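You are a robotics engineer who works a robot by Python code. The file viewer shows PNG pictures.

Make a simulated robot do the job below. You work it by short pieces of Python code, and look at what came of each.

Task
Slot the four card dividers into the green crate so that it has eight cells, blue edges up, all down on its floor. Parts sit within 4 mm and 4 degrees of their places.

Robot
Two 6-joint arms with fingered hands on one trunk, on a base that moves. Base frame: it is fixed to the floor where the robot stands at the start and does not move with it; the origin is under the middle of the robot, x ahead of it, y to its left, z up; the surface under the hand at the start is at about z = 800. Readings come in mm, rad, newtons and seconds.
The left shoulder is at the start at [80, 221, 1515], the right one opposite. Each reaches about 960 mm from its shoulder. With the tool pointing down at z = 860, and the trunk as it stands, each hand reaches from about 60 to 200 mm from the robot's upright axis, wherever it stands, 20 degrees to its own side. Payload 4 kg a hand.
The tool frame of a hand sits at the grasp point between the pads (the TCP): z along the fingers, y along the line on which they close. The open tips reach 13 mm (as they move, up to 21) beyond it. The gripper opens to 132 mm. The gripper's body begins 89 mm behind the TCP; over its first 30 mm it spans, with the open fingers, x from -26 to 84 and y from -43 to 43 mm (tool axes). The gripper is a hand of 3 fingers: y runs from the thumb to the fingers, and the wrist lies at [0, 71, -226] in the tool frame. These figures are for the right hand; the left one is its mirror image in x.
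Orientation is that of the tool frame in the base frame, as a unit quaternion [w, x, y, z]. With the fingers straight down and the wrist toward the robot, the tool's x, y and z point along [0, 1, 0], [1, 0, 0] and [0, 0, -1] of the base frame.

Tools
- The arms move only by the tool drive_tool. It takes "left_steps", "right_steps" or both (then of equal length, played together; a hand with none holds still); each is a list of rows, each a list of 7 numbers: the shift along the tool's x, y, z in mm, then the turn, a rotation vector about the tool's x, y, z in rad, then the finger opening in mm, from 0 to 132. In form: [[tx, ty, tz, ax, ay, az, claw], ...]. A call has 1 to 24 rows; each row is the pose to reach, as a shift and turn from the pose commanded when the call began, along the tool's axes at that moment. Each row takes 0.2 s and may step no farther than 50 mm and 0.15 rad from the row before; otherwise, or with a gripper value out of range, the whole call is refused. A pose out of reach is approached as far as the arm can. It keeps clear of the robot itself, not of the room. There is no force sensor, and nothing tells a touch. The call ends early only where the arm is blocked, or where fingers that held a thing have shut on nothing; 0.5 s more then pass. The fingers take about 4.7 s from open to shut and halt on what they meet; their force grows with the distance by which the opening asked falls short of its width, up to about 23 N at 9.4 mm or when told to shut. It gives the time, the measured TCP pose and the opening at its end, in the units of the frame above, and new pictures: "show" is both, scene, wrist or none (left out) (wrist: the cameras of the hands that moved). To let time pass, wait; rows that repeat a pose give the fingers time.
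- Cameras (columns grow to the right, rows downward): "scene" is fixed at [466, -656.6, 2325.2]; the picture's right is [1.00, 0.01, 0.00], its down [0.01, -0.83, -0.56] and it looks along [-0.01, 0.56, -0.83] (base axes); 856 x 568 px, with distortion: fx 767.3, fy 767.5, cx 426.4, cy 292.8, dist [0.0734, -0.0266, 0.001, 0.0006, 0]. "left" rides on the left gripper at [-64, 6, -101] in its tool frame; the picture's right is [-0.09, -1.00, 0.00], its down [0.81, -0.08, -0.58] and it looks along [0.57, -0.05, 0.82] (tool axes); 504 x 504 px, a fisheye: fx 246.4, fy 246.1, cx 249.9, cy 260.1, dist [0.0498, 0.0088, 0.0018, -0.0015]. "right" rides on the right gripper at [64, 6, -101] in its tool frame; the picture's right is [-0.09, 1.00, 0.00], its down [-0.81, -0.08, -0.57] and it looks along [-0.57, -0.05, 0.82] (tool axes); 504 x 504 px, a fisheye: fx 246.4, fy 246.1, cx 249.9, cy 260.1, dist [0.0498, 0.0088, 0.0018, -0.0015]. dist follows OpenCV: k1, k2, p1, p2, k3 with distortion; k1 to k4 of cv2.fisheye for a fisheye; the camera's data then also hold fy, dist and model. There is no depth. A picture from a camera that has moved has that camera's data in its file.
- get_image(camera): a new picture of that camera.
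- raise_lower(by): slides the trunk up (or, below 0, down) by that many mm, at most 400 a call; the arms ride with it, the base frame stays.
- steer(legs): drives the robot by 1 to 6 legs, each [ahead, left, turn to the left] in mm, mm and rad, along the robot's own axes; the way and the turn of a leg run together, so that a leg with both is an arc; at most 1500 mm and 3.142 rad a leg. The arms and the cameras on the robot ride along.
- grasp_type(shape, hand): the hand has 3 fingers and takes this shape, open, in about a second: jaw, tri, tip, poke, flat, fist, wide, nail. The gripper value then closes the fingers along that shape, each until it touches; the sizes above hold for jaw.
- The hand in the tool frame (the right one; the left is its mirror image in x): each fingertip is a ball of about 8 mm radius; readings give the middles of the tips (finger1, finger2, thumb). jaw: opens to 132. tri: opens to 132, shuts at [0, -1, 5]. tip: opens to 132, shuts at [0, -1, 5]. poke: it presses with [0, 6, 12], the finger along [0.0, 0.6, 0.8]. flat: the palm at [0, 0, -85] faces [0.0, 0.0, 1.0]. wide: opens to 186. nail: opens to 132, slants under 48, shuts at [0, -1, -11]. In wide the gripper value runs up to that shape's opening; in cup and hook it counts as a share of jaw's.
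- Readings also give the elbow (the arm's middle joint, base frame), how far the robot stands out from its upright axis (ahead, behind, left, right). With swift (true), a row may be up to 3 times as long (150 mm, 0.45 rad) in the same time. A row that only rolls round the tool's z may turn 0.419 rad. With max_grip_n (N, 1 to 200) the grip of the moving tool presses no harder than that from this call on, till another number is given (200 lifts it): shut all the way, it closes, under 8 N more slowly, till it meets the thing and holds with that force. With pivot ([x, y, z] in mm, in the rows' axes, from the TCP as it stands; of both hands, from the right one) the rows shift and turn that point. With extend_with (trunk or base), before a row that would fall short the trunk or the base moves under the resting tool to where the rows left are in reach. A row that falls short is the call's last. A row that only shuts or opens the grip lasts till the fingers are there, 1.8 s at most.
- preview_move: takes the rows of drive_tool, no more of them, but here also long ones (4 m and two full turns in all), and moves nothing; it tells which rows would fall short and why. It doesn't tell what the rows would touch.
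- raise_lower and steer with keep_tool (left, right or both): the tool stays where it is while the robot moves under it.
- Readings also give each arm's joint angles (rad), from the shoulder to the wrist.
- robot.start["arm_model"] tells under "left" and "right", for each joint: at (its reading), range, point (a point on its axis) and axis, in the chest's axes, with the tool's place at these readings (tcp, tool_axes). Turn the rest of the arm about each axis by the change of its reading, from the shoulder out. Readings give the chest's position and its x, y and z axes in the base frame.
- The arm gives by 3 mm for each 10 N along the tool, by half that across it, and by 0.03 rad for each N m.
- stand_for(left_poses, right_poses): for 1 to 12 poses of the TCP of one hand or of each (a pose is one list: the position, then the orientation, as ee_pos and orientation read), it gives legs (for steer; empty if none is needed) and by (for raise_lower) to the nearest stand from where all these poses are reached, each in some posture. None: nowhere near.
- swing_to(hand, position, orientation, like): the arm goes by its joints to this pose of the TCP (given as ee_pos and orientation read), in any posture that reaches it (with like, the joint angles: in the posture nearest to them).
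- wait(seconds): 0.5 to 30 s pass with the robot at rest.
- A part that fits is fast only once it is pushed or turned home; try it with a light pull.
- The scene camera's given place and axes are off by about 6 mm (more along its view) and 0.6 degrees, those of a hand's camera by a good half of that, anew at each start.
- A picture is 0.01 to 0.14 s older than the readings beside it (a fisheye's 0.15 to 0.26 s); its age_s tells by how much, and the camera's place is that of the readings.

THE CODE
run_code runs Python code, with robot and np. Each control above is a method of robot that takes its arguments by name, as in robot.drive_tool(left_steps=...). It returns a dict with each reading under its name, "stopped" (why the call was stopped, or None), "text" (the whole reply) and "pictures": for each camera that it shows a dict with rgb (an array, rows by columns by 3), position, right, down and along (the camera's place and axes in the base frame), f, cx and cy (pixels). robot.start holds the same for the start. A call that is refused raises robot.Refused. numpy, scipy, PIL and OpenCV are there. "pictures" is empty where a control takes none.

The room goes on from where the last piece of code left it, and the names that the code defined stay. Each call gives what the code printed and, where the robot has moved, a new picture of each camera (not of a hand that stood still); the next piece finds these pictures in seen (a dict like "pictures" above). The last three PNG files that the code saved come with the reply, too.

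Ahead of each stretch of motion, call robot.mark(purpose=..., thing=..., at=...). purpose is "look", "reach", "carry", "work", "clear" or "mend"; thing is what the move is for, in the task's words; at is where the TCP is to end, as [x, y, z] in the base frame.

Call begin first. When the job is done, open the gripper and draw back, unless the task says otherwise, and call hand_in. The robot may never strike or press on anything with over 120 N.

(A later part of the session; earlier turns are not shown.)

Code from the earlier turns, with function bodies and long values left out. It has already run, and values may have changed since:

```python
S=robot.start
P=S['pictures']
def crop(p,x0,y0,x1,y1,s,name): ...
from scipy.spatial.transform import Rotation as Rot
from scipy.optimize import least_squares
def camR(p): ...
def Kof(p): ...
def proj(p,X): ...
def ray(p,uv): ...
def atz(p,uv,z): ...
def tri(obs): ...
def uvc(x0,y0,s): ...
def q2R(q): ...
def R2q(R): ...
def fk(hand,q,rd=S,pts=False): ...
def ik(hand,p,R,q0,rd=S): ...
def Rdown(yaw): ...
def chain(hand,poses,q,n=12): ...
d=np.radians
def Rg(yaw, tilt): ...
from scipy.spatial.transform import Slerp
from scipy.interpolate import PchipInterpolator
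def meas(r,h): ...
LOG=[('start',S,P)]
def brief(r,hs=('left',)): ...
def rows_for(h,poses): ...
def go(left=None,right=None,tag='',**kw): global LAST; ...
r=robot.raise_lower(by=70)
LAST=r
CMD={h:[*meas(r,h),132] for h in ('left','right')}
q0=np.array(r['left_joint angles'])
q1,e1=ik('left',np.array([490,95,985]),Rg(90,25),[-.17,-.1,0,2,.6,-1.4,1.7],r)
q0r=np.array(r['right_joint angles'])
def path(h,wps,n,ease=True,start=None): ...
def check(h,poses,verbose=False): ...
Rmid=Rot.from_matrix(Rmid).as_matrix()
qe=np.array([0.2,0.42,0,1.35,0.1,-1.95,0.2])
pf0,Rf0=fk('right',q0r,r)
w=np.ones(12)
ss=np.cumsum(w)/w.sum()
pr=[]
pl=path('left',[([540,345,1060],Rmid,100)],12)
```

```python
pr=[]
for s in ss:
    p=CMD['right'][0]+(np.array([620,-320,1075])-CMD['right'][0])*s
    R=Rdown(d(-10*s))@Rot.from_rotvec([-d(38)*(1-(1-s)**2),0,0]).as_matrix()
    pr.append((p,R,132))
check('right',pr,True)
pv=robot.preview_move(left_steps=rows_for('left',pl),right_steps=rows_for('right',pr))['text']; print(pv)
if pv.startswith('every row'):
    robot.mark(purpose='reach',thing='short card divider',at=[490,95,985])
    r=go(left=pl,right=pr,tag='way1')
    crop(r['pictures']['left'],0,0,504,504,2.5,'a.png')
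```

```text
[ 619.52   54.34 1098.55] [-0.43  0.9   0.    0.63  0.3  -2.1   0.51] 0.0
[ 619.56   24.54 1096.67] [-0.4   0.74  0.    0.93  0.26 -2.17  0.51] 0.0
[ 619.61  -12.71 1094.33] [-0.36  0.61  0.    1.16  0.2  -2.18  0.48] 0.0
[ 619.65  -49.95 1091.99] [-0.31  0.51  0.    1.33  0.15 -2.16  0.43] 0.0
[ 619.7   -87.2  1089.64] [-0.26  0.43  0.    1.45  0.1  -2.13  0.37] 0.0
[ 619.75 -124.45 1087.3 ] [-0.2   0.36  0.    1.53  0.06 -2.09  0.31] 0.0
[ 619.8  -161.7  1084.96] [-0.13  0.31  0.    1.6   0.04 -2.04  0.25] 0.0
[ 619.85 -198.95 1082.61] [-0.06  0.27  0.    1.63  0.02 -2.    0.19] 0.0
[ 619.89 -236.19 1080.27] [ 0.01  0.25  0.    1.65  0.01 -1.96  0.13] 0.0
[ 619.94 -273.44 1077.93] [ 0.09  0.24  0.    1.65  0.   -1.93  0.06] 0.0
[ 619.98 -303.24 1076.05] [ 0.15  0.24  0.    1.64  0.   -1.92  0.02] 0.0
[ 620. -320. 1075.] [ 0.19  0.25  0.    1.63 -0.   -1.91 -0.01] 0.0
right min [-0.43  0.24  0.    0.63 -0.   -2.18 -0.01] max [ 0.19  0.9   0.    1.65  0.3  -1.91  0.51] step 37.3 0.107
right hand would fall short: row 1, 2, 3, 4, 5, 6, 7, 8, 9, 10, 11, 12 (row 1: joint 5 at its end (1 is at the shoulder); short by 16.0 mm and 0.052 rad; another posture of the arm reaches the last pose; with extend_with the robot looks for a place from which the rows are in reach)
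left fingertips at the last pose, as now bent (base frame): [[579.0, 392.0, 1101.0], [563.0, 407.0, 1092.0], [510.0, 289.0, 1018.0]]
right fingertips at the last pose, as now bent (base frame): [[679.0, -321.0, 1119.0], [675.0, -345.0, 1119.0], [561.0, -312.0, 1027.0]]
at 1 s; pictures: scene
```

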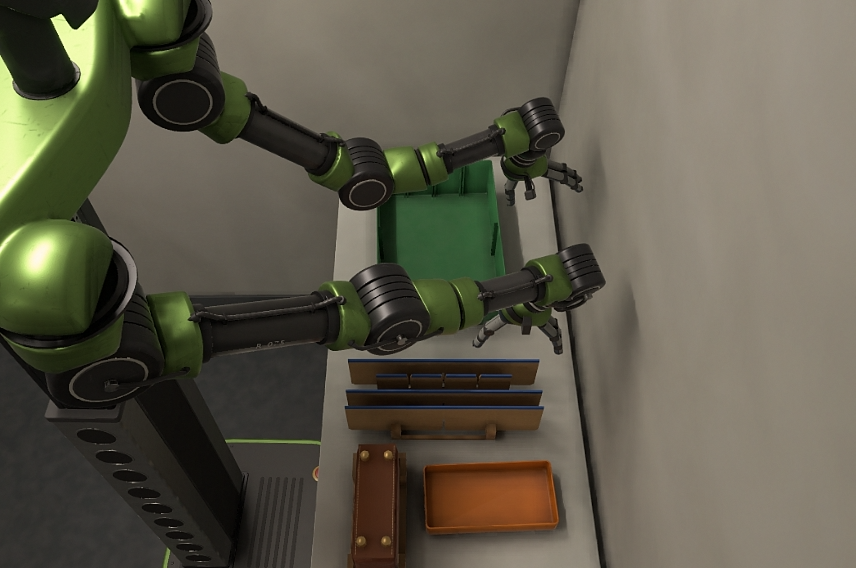

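```python
pr=[]; q=q0r.copy()
for s in ss:
    p=CMD['right'][0]+(np.array([630,-320,1070])-CMD['right'][0])*s+np.array([25,0,0])*np.sin(np.pi*s**.6)
    qw=q0r+(np.array([0,0,0,0,0.1,-1.93,0.2])-q0r)*s; qw[5]=min(-1.93,max(qw[5],-1.995))
    def f(x):
        qq=qw.copy(); qq[[0,1,3]]=x; return fk('right',qq,LAST)[0]+CMD['right'][0]-pf0-p
    x=least_squares(f,q[[0,1,3]]+[0,-.05,.1],bounds=([-2,-2,.1],[2,2,2.5])).x; q=qw.copy(); q[[0,1,3]]=x
    R=Rot.from_matrix(fk('right',q,LAST)[1]@Rf0.T@CMD['right'][1]).as_matrix()
    pr.append((p,R,132)); print(q,p+R@[0,82,5],p+R@[0,-84,5])
print([round(Rot.from_matrix(b_[1]@a_[1].T).magnitude(),3) for a_,b_ in zip([CMD['right']]+pr,pr)])
pv=robot.preview_move(left_steps=rows_for('left',pl),right_steps=rows_for('right',pr))['text']; print(pv)
if pv.startswith('every row'):
    robot.mark(purpose='reach',thing='short card divider',at=[490,95,985])
    r=go(left=pl,right=pr,tag='way1')
    crop(r['pictures']['left'],0,0,504,504,2.5,'a.png')
```

```text
[-0.42  1.05  0.    0.32  0.3  -2.    0.48] [ 713.37   52.09 1093.77] [ 547.43   56.63 1092.88]
[-0.37  1.07  0.    0.29  0.29 -2.    0.46] [ 721.79   20.04 1090.41] [ 556.04   29.06 1091.76]
[-0.31  1.09  0.    0.23  0.27 -2.    0.43] [ 726.91  -19.88 1085.42] [ 561.63   -5.58 1091.17]
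[-0.26  1.11  0.    0.17  0.25 -1.99  0.4 ] [ 728.68  -59.84 1080.35] [ 564.17  -40.14 1090.68]
[-0.2   1.13  0.    0.1   0.23 -1.98  0.37] [ 728.2   -99.9  1075.53] [ 564.78  -74.56 1089.93]
[-0.14  1.12  0.    0.1   0.21 -1.97  0.35] [ 726.45 -139.91 1072.76] [ 563.99 -108.95 1087.06]
[-0.08  1.11  0.    0.1   0.19 -1.97  0.32] [ 723.6  -179.97 1070.2 ] [ 562.29 -143.29 1083.97]
[-0.02  1.1   0.    0.1   0.17 -1.96  0.29] [ 719.95 -220.08 1067.71] [ 560.03 -177.57 1080.82]
[ 0.05  1.1   0.    0.1   0.15 -1.95  0.26] [ 715.8  -260.22 1065.32] [ 557.48 -211.83 1077.55]
[ 0.11  1.09  0.    0.1   0.13 -1.94  0.23] [ 711.36 -300.34 1063.05] [ 554.87 -246.1  1074.16]
[ 0.16  1.09  0.    0.1   0.11 -1.93  0.21] [ 707.74 -332.41 1061.35] [ 552.84 -273.57 1071.34]
[ 0.19  1.09  0.    0.1   0.1  -1.93  0.2 ] [ 705.71 -350.41 1060.43] [ 551.75 -289.05 1069.71]
[0.03, 0.032, 0.044, 0.045, 0.043, 0.034, 0.036, 0.037, 0.037, 0.038, 0.03, 0.017]
right hand would fall short: row 7, 8, 9, 10, 11, 12 (row 7: joint 3 at its end (1 is at the shoulder); short by 38.0 mm and 0.035 rad; no clear posture reaches the last pose from here; it does with the base 424.0 mm ahead and -424.0 to the left; with extend_with the robot looks for a place from which the rows are in reach)
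left fingertips at the last pose, as now bent (base frame): [[579.0, 392.0, 1101.0], [563.0, 407.0, 1092.0], [510.0, 289.0, 1018.0]]
right fingertips at the last pose, as now bent (base frame): [[700.0, -338.0, 1063.0], [691.0, -360.0, 1064.0], [557.0, -294.0, 1072.0]]
at 1 s; pictures: scene
```

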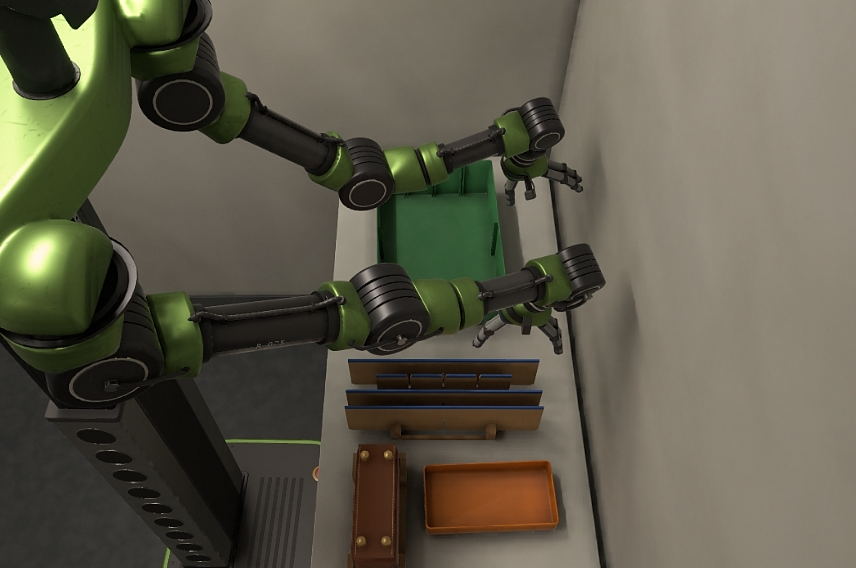

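```python
qe=np.array([0.2,1.05,0,0.2,0.3,-1.995,0.49])
pr=[]; mx=0
for s in ss:
    q=q0r+(qe-q0r)*(1-(1-s)**3); q[0]=q0r[0]+(qe[0]-q0r[0])*s; q[5]=-1.995
    p,R=fk('right',q,LAST); R=Rot.from_matrix(R@Rf0.T@CMD['right'][1]).as_matrix(); p=p+CMD['right'][0]-pf0
    pr.append((p,R,132)); print(p,p+R@[0,82,5],p+R@[0,-84,5]); mx=max(mx,(p+R@[0,82,5])[0])
mz=min(p[2] for p,_,_ in pr)
pv=robot.preview_move(left_steps=rows_for('left',pl),right_steps=rows_for('right',pr))['text']; print(pv,mx,mz)
if pv.startswith('every row') and mx<745 and mz>1020:
    robot.mark(purpose='reach',thing='short card divider',at=[490,95,985])
    r=go(left=pl,right=pr,tag='way1')
    crop(r['pictures']['left'],0,0,504,504,2.5,'a.png')
```

```text
[ 627.37   55.9  1093.88] [ 709.32   53.05 1088.92] [ 543.42   58.79 1088.84]
[ 632.35   25.06 1087.37] [ 713.92   18.16 1080.48] [ 548.54   31.98 1084.3 ]
[ 637.81  -12.57 1080.93] [ 718.61  -24.51 1072.07] [ 554.53   -0.58 1079.89]
[ 642.52  -49.36 1076.06] [ 722.23  -66.28 1065.66] [ 560.12  -32.31 1076.63]
[ 646.47  -85.52 1072.49] [ 724.82 -107.33 1060.91] [ 565.29  -63.45 1074.26]
[ 649.6  -121.23 1069.95] [ 726.33 -147.84 1057.53] [ 569.95  -94.22 1072.61]
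[ 651.78 -156.67 1068.24] [ 726.63 -187.95 1055.24] [ 573.97 -124.8  1071.51]
[ 652.82 -191.93 1067.19] [ 725.53 -227.77 1053.83] [ 577.14 -155.33 1070.83]
[ 652.51 -227.08 1066.62] [ 722.83 -267.34 1053.07] [ 579.23 -185.89 1070.47]
[ 650.6  -262.13 1066.39] [ 718.28 -306.65 1052.75] [ 580.01 -216.49 1070.32]
[ 647.76 -290.05 1066.34] [ 713.15 -337.86 1052.68] [ 579.51 -240.98 1070.29]
[ 645.59 -305.69 1066.34] [ 709.64 -355.29 1052.68] [ 578.74 -254.74 1070.28]
every row is in reach
left fingertips at the last pose, as now bent (base frame): [[579.0, 392.0, 1101.0], [563.0, 407.0, 1092.0], [510.0, 289.0, 1018.0]]
right fingertips at the last pose, as now bent (base frame): [[708.0, -343.0, 1055.0], [693.0, -362.0, 1057.0], [583.0, -262.0, 1072.0]] 726.6253068014325 1066.3351589817862
t 4.2 stopped None chest [5.7, 2.1, 1584.2]
left [ 584.5  374.2 1074.1] err [44.5 29.2 14.1] rot err deg [  8.08   6.36 -13.42] open 110.1 q [0.354, 0.18, 0.0, 1.719, 0.239, -1.918, 0.291]
right [ 651.  -157.8 1068.5] err [  5.41 147.89   2.16] rot err deg [ 0.22 -0.98 15.11] open 131.8 q [-0.059, 1.033, 0.0, 0.241, 0.304, -2.007, 0.489]
at 4 s; pictures: scene, right, left, a.png
```

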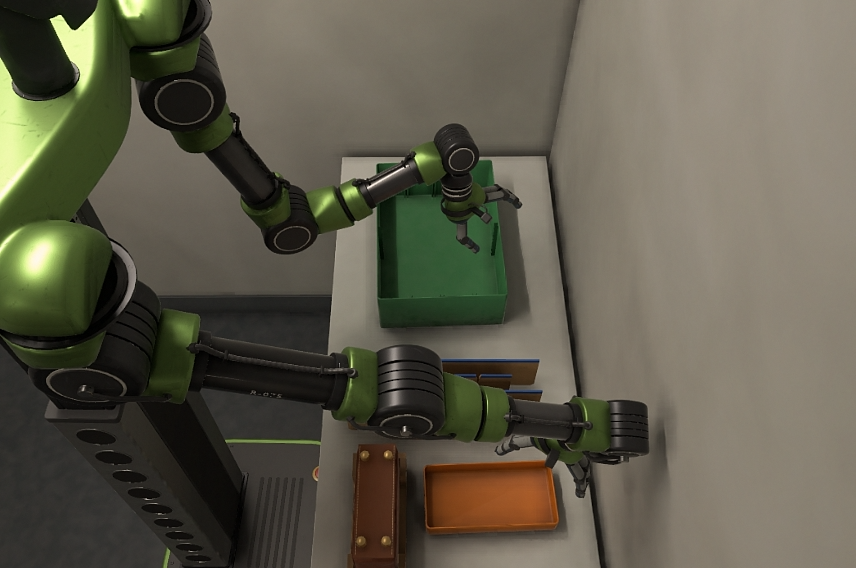

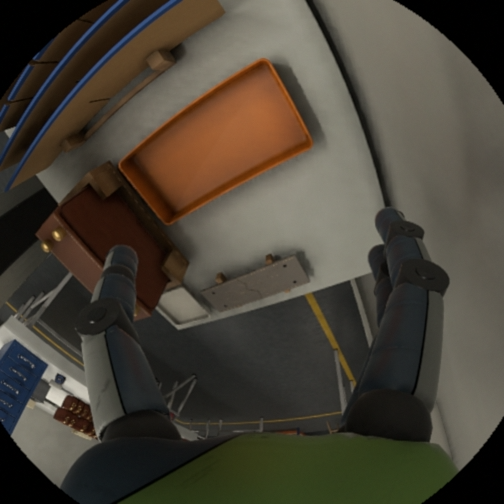

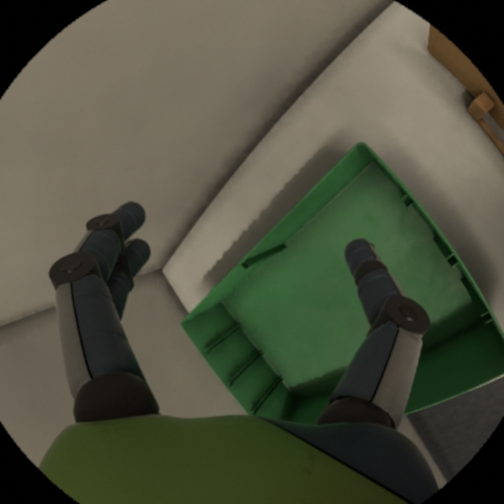

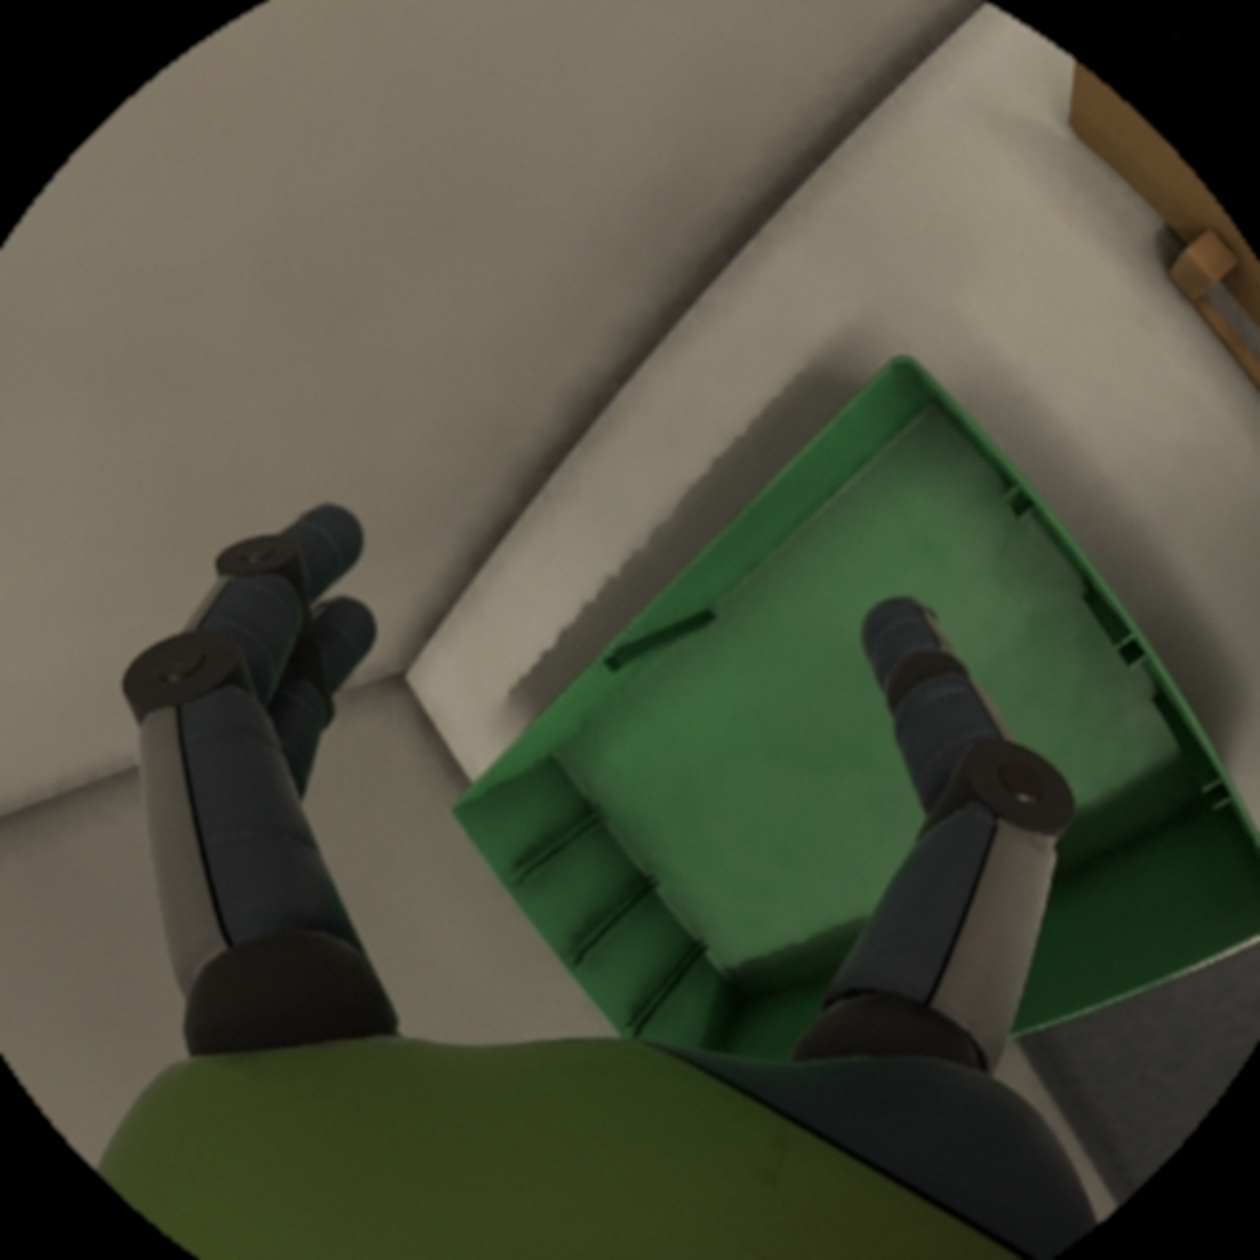

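```python
print(r['text']); print(r.keys()); print([np.round(p[0],1) for p in pl]); print([np.round(p[0],1) for p in pr])
```

```text
time: 4.2
left_ee_pos: [584.5, 374.2, 1074.1]
left_orientation: [0.233, 0.424, 0.847, 0.218]
left_opening: 110.1
left_shape: jaw
left_fingertips: [[-11.4, 62.9, 4.8], [11.8, 63.8, 4.8], [-0.1, -64.3, 3.7]]
left_joint angles: [0.354, 0.18, 0.0, 1.719, 0.239, -1.918, 0.291]
left_elbow: [177.5, 253.6, 1221.6]
right_ee_pos: [651.0, -157.8, 1068.5]
right_orientation: [-0.024, 0.829, 0.557, -0.048]
right_opening: 131.8
right_shape: jaw
right_fingertips: [[12.0, 73.7, 5.0], [-12.5, 74.7, 4.7], [-0.4, -75.4, 3.8]]
right_joint angles: [-0.059, 1.033, 0.0, 0.241, 0.304, -2.007, 0.489]
right_elbow: [422.0, -199.9, 1426.4]
right hand out of reach, approached as far as the arm can: row 8 (row 8: joint 5 at its end (1 is at the shoulder); short by 35.0 mm and 0.07 rad)
left joints allow a turn about the tool's z of: [3.316, -2.618]
right joints allow a turn about the tool's z of: [0.0, 0.0]
trunk travel left (down, up): [-837.0, 3.0]
robot x, y, heading: [1.7, -2.9, 0.001]
stands out: [797.0, 290.0, 432.0, 296.0]
chest position: [5.7, 2.1, 1584.2]
chest axes: [[1.0, 0.0, -0.0032], [0.0, 1.0, -0.0006], [0.0032, 0.0006, 1.0]]
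dict_keys(['stopped', 'text', 'time', 'left_ee_pos', 'left_orientation', 'left_opening', 'left_shape', 'left_fingertips', 'left_joint angles', 'left_elbow', 'right_ee_pos', 'right_orientation', 'right_opening', 'right_shape', 'right_fingertips', 'right_joint angles', 'right_elbow', 'right hand out of reach, approached as far as the arm can', "left joints allow a turn about the tool's z of", "right joints allow a turn about the tool's z of", 'trunk travel left (down, up)', 'robot x, y, heading', 'stands out', 'chest position', 'chest axes', 'pictures'])
[array([ 683.4,  439.5, 1100.3]), array([ 672. ,  432. , 1097.1]), array([ 657.7,  422.6, 1093.1]), array([ 643.4,  413.2, 1089.1]), array([ 629.2,  403.8, 1085.1]), array([ 614.9,  394.4, 1081. ]), array([ 600.6,  385. , 1077. ]), array([ 586.4,  375.6, 1073. ]), array([ 572.1,  366.2, 1069. ]), array([ 557.8,  356.8, 1065. ]), array([ 546.4,  349.2, 1061.8]), array([ 540.,  345., 1060.])]
[array([ 627.4,   55.9, 1093.9]), array([ 632.3,   25.1, 1087.4]), array([ 637.8,  -12.6, 1080.9]), array([ 642.5,  -49.4, 1076.1]), array([ 646.5,  -85.5, 1072.5]), array([ 649.6, -121.2, 1069.9]), array([ 651.8, -156.7, 1068.2]), array([ 652.8, -191.9, 1067.2]), array([ 652.5, -227.1, 1066.6]), array([ 650.6, -262.1, 1066.4]), array([ 647.8, -290. , 1066.3]), array([ 645.6, -305.7, 1066.3])]
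at 4 s; pictures: none, as the robot has not moved
```

```python
CMD['left']=[pl[7][0],pl[7][1],pl[7][2]]; CMD['right']=[*meas(r,'right'),132]
brief(r)
P1=LOG[1][2]; P2=r['pictures']
f2=uvc(0,0,2.5)
# wall corner line
def az(p,uv): v=ray(p,uv); return np.asarray(p['position'])[:2],v[:2]/np.linalg.norm(v[:2])
for us,ul in [((565,75),f2(60,795)),((578,5),f2(370,688))]:
    o1,v1=az(P2['scene'],us); o2,v2=az(P2['left'],ul)
    t=np.linalg.solve(np.c_[v1,-v2],o2-o1); print('wall corner',o1+v1*t[0])
print('table corner',tri([(P2['scene'],(546,156.5)),(P2['left'],f2(407,677))]))
crop(P2['left'],340,130,504,340,6,'a.png')
crop(P2['left'],170,220,330,430,6,'b.png')
crop(P2['scene'],365,150,520,335,7,'c.png')
```

```text
t 4.2 stopped None chest [5.7, 2.1, 1584.2]
left [ 584.5  374.2 1074.1] err [-1.87 -1.35  1.07] rot err deg [-0.04 -0.18  0.18] open 110.1 q [0.354, 0.18, 0.0, 1.719, 0.239, -1.918, 0.291]
wall corner [799.51 923.82]
wall corner [802.3  943.23]
table corner (array([764.77, 830.86, 798.09]), array([7.08, 7.08]))
at 4 s; pictures: a.png, b.png, c.png
```

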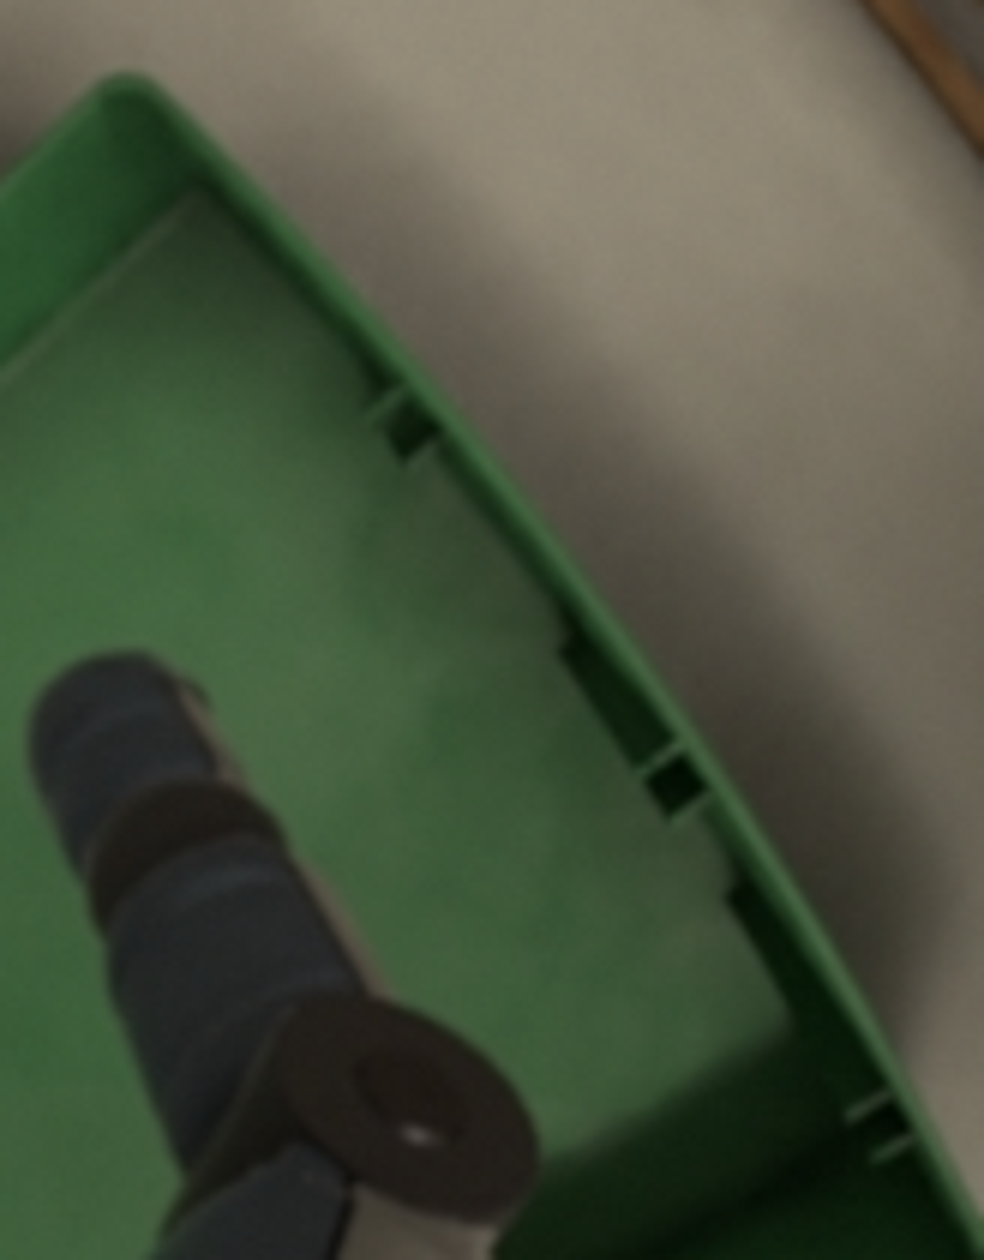

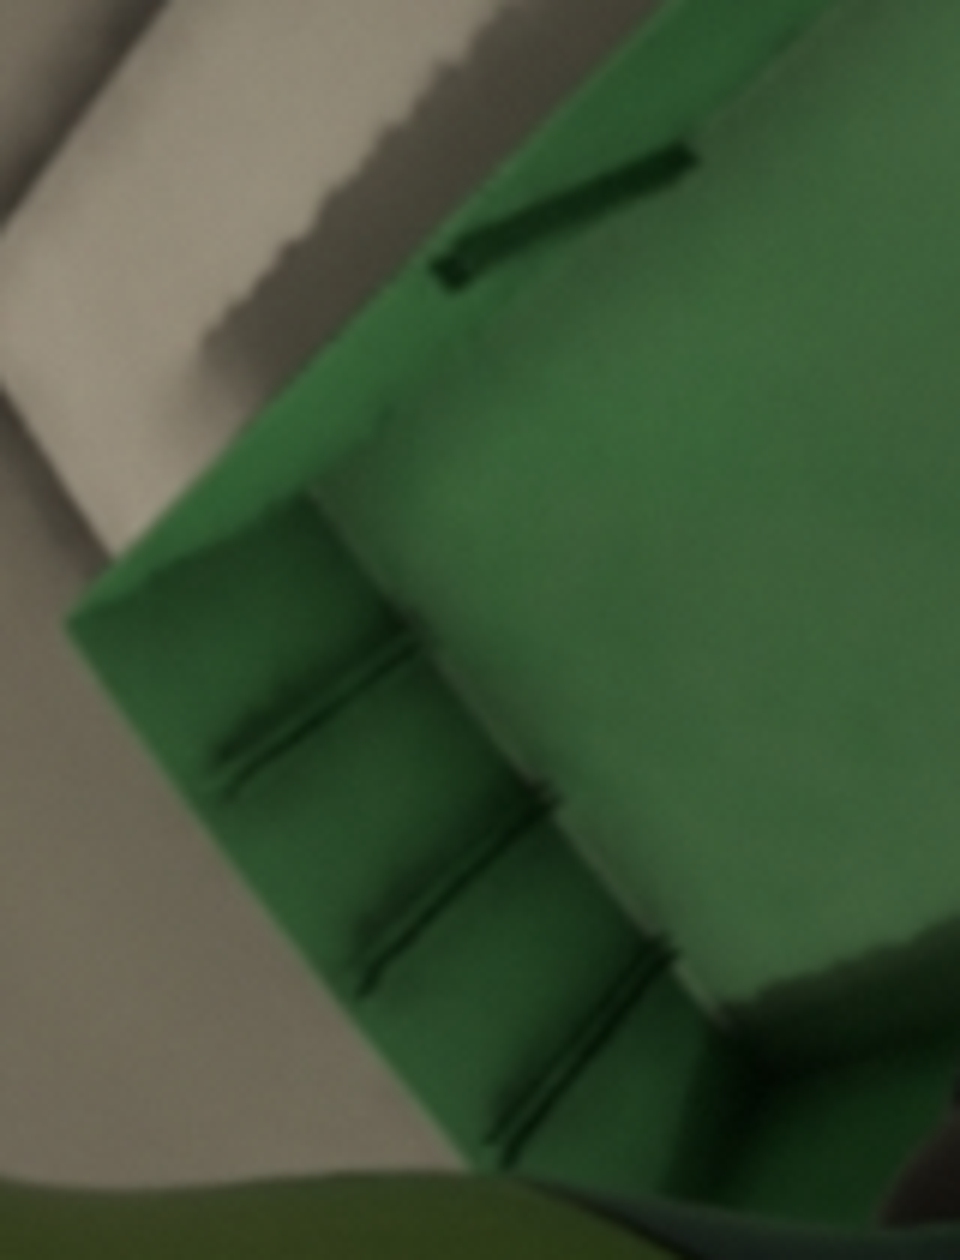

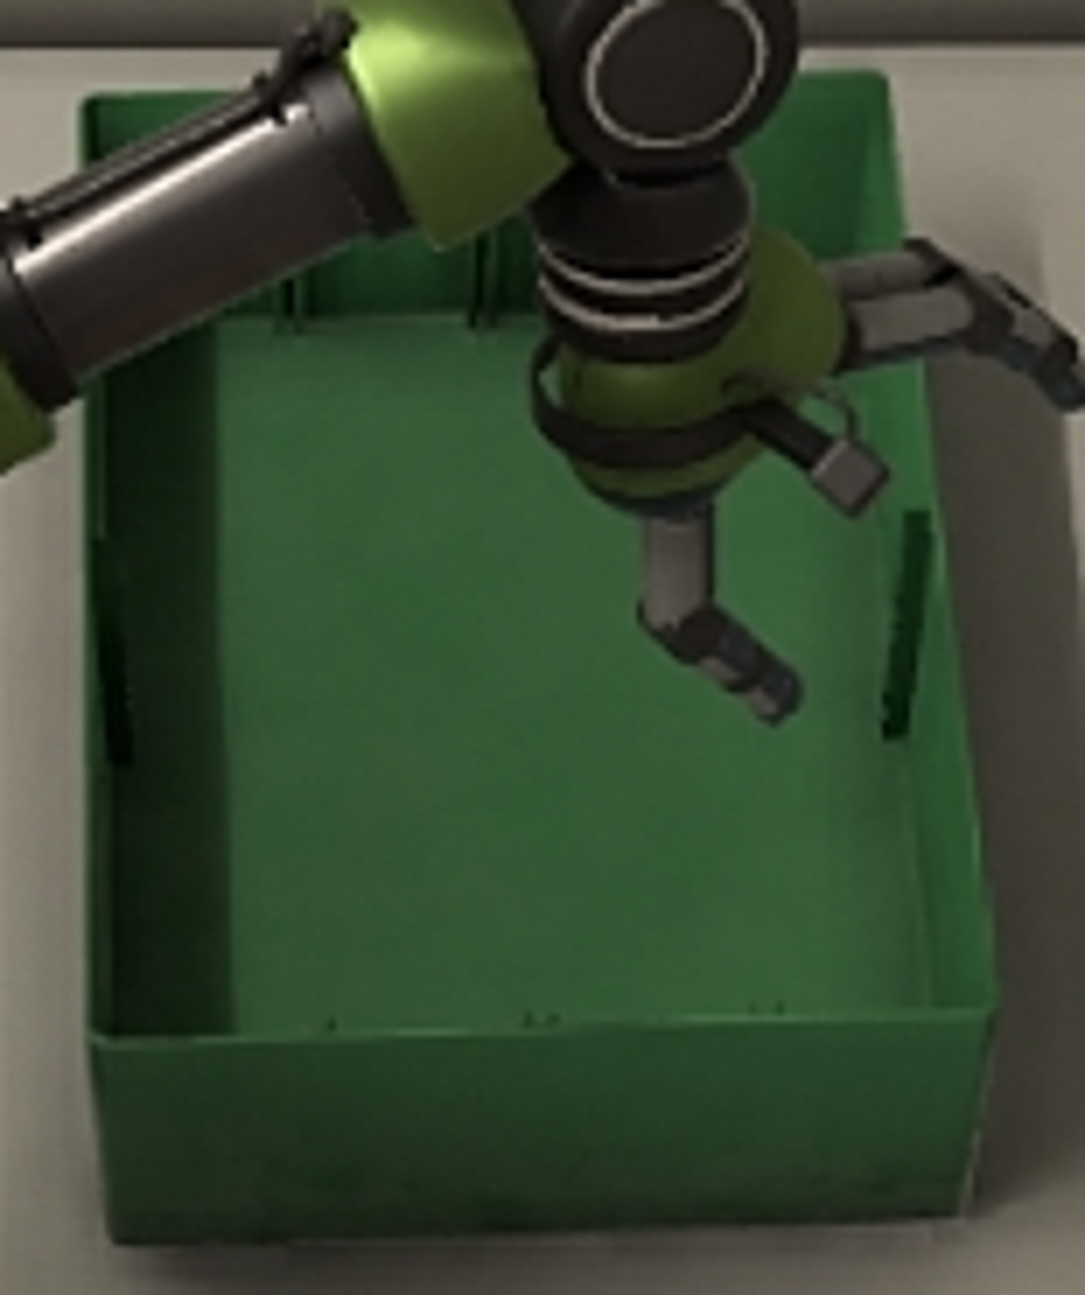

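```python
qa=np.array(r['right_joint angles'])
for qe in ([0.25,0.05,0,1.75,0.5,-1.9,0.9],[0.25,0.0,0,1.85,0.6,-1.9,1.3]):
  qe=np.array(qe); print(qe)
  for s in np.linspace(0,1,11):
    p,R,pts=fk('right',qa+(qe-qa)*s,r,True)
    ex=np.array([p+R@v for v in ([28,82,13],[-28,82,13],[0,-84,13],[84,6,-101],[20,85,-40],[-20,85,-40])])
    print(round(s,1),'tcp',p,'wrist',pts[5],'hand max x %.0f min z %.0f'%(ex[:,0].max(),ex[:,2].min()),'elbow',pts[3])
```

```text
[ 0.25  0.05  0.    1.75  0.5  -1.9   0.9 ]
0.0 tcp [ 648.07 -158.2  1070.73] wrist [ 736.58 -181.8  1288.69] hand max x 738 min z 1049 elbow [ 421.11 -200.48 1424.9 ]
0.1 tcp [ 651.53 -174.39 1050.39] wrist [ 726.91 -202.38 1272.72] hand max x 739 min z 1033 elbow [ 404.3  -211.47 1392.14]
0.2 tcp [ 650.59 -190.65 1033.  ] wrist [ 712.58 -222.31 1258.93] hand max x 735 min z 1020 elbow [ 384.01 -221.41 1361.23]
0.3 tcp [ 645.39 -206.62 1018.78] wrist [ 693.81 -241.21 1247.59] hand max x 729 min z 1002 elbow [ 360.51 -229.98 1332.47]
0.4 tcp [ 636.15 -221.93 1007.97] wrist [ 670.87 -258.72 1238.91] hand max x 719 min z 987 elbow [ 334.09 -236.93 1306.15]
0.5 tcp [ 623.09 -236.26 1000.74] wrist [ 644.08 -274.51 1233.1 ] hand max x 703 min z 977 elbow [ 305.08 -242.02 1282.51]
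0.6 tcp [ 606.52 -249.29  997.28] wrist [ 613.8  -288.3  1230.34] hand max x 684 min z 971 elbow [ 273.86 -245.06 1261.79]
0.7 tcp [ 586.78 -260.78  997.7 ] wrist [ 580.43 -299.83 1230.78] hand max x 661 min z 969 elbow [ 240.83 -245.91 1244.18]
0.8 tcp [ 564.24 -270.48 1002.12] wrist [ 544.42 -308.89 1234.55] hand max x 635 min z 971 elbow [ 206.42 -244.45 1229.86]
0.9 tcp [ 539.29 -278.22 1010.6 ] wrist [ 506.22 -315.34 1241.72] hand max x 606 min z 978 elbow [ 171.07 -240.63 1218.96]
1.0 tcp [ 512.37 -283.87 1023.17] wrist [ 466.3  -319.07 1252.36] hand max x 574 min z 989 elbow [ 135.25 -234.44 1211.59]
[ 0.25  0.    0.    1.85  0.6  -1.9   1.3 ]
0.0 tcp [ 648.07 -158.2  1070.73] wrist [ 736.58 -181.8  1288.69] hand max x 738 min z 1049 elbow [ 421.11 -200.48 1424.9 ]
0.1 tcp [ 650.62 -175.26 1050.47] wrist [ 726.54 -202.39 1272.71] hand max x 737 min z 1033 elbow [ 403.34 -211.5  1390.52]
0.2 tcp [ 647.87 -192.14 1033.47] wrist [ 711.34 -222.3  1259.2 ] hand max x 731 min z 1020 elbow [ 381.77 -221.4  1358.2 ]
0.3 tcp [ 640.04 -208.35 1019.95] wrist [ 691.24 -241.12 1248.42] hand max x 721 min z 1003 elbow [ 356.71 -229.85 1328.29]
0.4 tcp [ 627.39 -223.43 1010.13] wrist [ 666.54 -258.44 1240.64] hand max x 705 min z 990 elbow [ 328.49 -236.56 1301.12]
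0.5 tcp [ 610.29 -236.98 1004.17] wrist [ 637.62 -273.9  1236.07] hand max x 684 min z 982 elbow [ 297.5  -241.29 1276.96]
0.6 tcp [ 589.14 -248.61 1002.21] wrist [ 604.9  -287.17 1234.92] hand max x 657 min z 978 elbow [ 264.18 -243.83 1256.08]
0.7 tcp [ 564.42 -258.   1004.38] wrist [ 568.84 -297.99 1237.34] hand max x 630 min z 980 elbow [ 228.98 -244.02 1238.7 ]
0.8 tcp [ 536.64 -264.9  1010.76] wrist [ 529.95 -306.14 1243.45] hand max x 603 min z 985 elbow [ 192.4  -241.78 1225.01]
0.9 tcp [ 506.34 -269.11 1021.41] wrist [ 488.75 -311.46 1253.33] hand max x 573 min z 996 elbow [ 154.95 -237.04 1215.14]
1.0 tcp [ 474.09 -270.49 1036.34] wrist [ 445.79 -313.85 1267.01] hand max x 540 min z 1012 elbow [ 117.13 -229.81 1209.22]
at 4 s; pictures: none, as the robot has not moved
```

```python
qe=np.array([0.25,0.1,0,1.85,0.6,-1.88,1.3]); p,R=fk('right',qe,r); print(p)
robot.mark(purpose='clear',thing='right arm, off the dividers and the wall',at=[float(x) for x in p])
r=robot.swing_to(hand='right',position=[float(x) for x in p],orientation=[float(x) for x in R2q(R)],like=[float(x) for x in qe]); LAST=r
CMD['right']=[*meas(r,'right'),132]; print(r['text']); brief(r)
```

```text
[ 529.43 -284.14 1079.31]
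time: 8.1
left_ee_pos: [583.8, 372.6, 1075.1]
left_orientation: [0.234, 0.424, 0.847, 0.218]
left_opening: 110.1
left_shape: jaw
left_fingertips: [[-11.4, 62.9, 4.8], [11.8, 63.8, 4.8], [-0.1, -64.3, 3.7]]
left_joint angles: [0.353, 0.183, 0.0, 1.716, 0.239, -1.918, 0.291]
left_elbow: [180.1, 257.9, 1224.4]
right_ee_pos: [528.6, -284.2, 1079.5]
right_orientation: [0.08, 0.985, 0.068, 0.134]
right_opening: 131.8
right_shape: jaw
right_fingertips: [[12.0, 73.7, 5.0], [-12.5, 74.7, 4.7], [-0.4, -75.4, 3.8]]
right_joint angles: [0.251, 0.096, 0.0, 1.857, 0.602, -1.885, 1.3]
right_elbow: [152.2, -239.2, 1215.5]
trunk travel left (down, up): [-837.0, 3.0]
robot x, y, heading: [1.7, -2.9, 0.001]
stands out: [646.0, 290.0, 431.0, 378.0]
chest position: [3.3, 0.1, 1583.9]
chest axes: [[1.0, 0.0, -0.0021], [0.0, 1.0, -0.0002], [0.0021, 0.0002, 1.0]]
t 8.1 stopped None chest [3.3, 0.1, 1583.9]
left [ 583.8  372.6 1075.1] err [-2.57 -2.95  2.07] rot err deg [-0.09 -0.28  0.16] open 110.1 q [0.353, 0.183, 0.0, 1.716, 0.239, -1.918, 0.291]
at 8 s; pictures: scene, right
```

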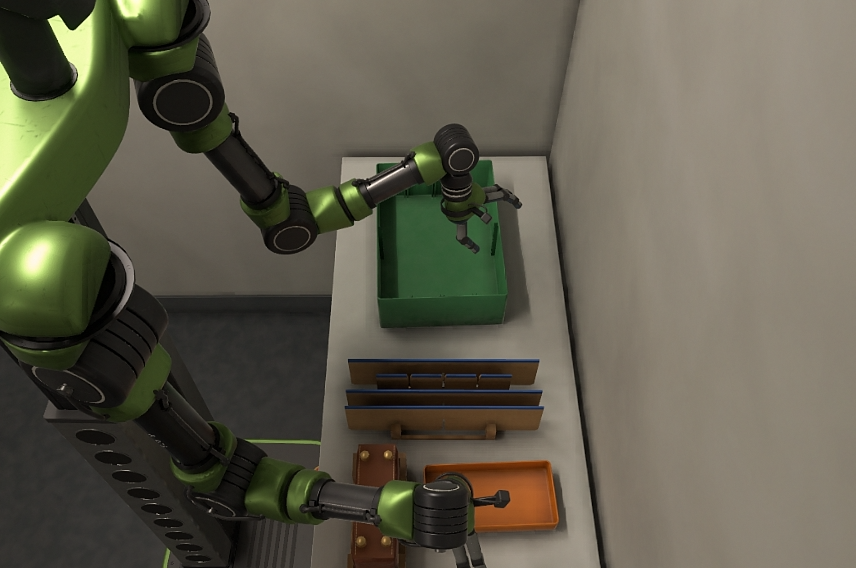

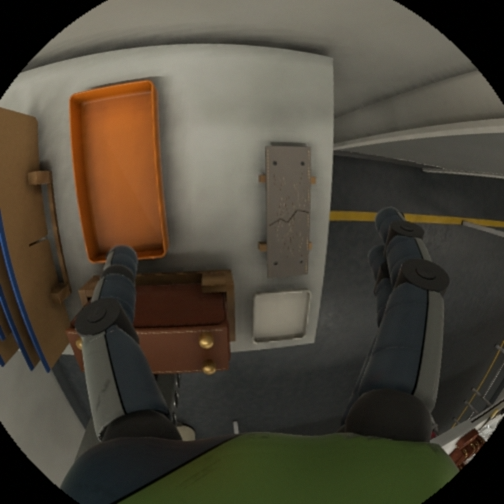

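```python
P3=dict(seen); LOG.append(('parked',r,P3))
robot.mark(purpose='reach',thing='short card divider',at=[490,95,975])
pl=path('left',[([490,95,975],Rg(90,25),28)],16)
check('left',pl,True)
pv=robot.preview_move(left_steps=rows_for('left',pl))['text']; print(pv)
if pv.startswith('every row'):
    r=go(left=pl[:7],tag='way2'); P4=r['pictures']
    r=go(left=pl[7:],tag='preB'); P5=r['pictures']
    crop(P4['left'],0,0,504,504,2.5,'a.png'); crop(P5['left'],0,0,504,504,2.5,'b.png')
```

```text
[ 583.38  366.84 1069.99] [ 0.34  0.19  0.    1.69  0.26 -1.9   0.33] 0.0
[ 578.06  351.36 1064.58] [ 0.32  0.17  0.    1.7   0.29 -1.89  0.4 ] 0.0
[ 571.41  332.02 1057.82] [ 0.29  0.14  0.    1.72  0.33 -1.87  0.49] 0.0
[ 564.77  312.67 1051.06] [ 0.27  0.11  0.    1.73  0.37 -1.85  0.58] 0.0
[ 558.12  293.32 1044.3 ] [ 0.24  0.08  0.    1.75  0.42 -1.81  0.67] 0.0
[ 551.48  273.97 1037.54] [ 0.21  0.05  0.    1.76  0.45 -1.77  0.75] 0.0
[ 544.83  254.62 1030.78] [ 0.17  0.02  0.    1.77  0.49 -1.73  0.83] 0.0
[ 538.18  235.28 1024.02] [ 0.14 -0.    0.    1.78  0.52 -1.68  0.91] 0.0
[ 531.54  215.93 1017.25] [ 0.11 -0.03  0.    1.78  0.55 -1.62  0.99] 0.0
[ 524.89  196.58 1010.49] [ 0.07 -0.05  0.    1.78  0.58 -1.56  1.06] 0.0
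[ 518.25  177.23 1003.73] [ 0.03 -0.08  0.    1.78  0.61 -1.49  1.14] 0.0
[511.6  157.88 996.97] [-0.01 -0.1   0.    1.78  0.63 -1.42  1.21] 0.0
[504.95 138.53 990.21] [-0.06 -0.12  0.    1.78  0.65 -1.34  1.28] 0.0
[498.31 119.19 983.45] [-0.1  -0.14  0.    1.77  0.67 -1.26  1.35] 0.0
[492.99 103.71 978.04] [-0.14 -0.15  0.    1.76  0.68 -1.19  1.4 ] 0.0
[490.  95. 975.] [-0.17 -0.16  0.    1.76  0.69 -1.15  1.43] 0.0
left min [-0.17 -0.16  0.    1.69  0.26 -1.9   0.33] max [ 0.34  0.19  0.    1.78  0.69 -1.15  1.43] step 21.5 0.069
every row is in reach
left fingertips at the last pose, as now bent (base frame): [[501.0, 157.0, 976.0], [480.0, 157.0, 966.0], [490.0, 30.0, 972.0]]
t 10.9 stopped None chest [3.0, -0.3, 1583.9]
left [ 543.2  254.  1030. ] err [-1.63 -0.62 -0.78] rot err deg [ 0.18 -0.    0.11] open 74.1 q [0.171, 0.009, 0.0, 1.794, 0.487, -1.731, 0.84]
t 13.3 stopped None chest [2.7, -0.5, 1583.4]
left [489.1  92.7 975.1] err [-0.9 -2.3  0.1] rot err deg [-0.02 -0.18  0.11] open 27.6 q [-0.183, -0.175, 0.0, 1.773, 0.681, -1.138, 1.445]
at 13 s; pictures: scene, left, a.png, b.png
```

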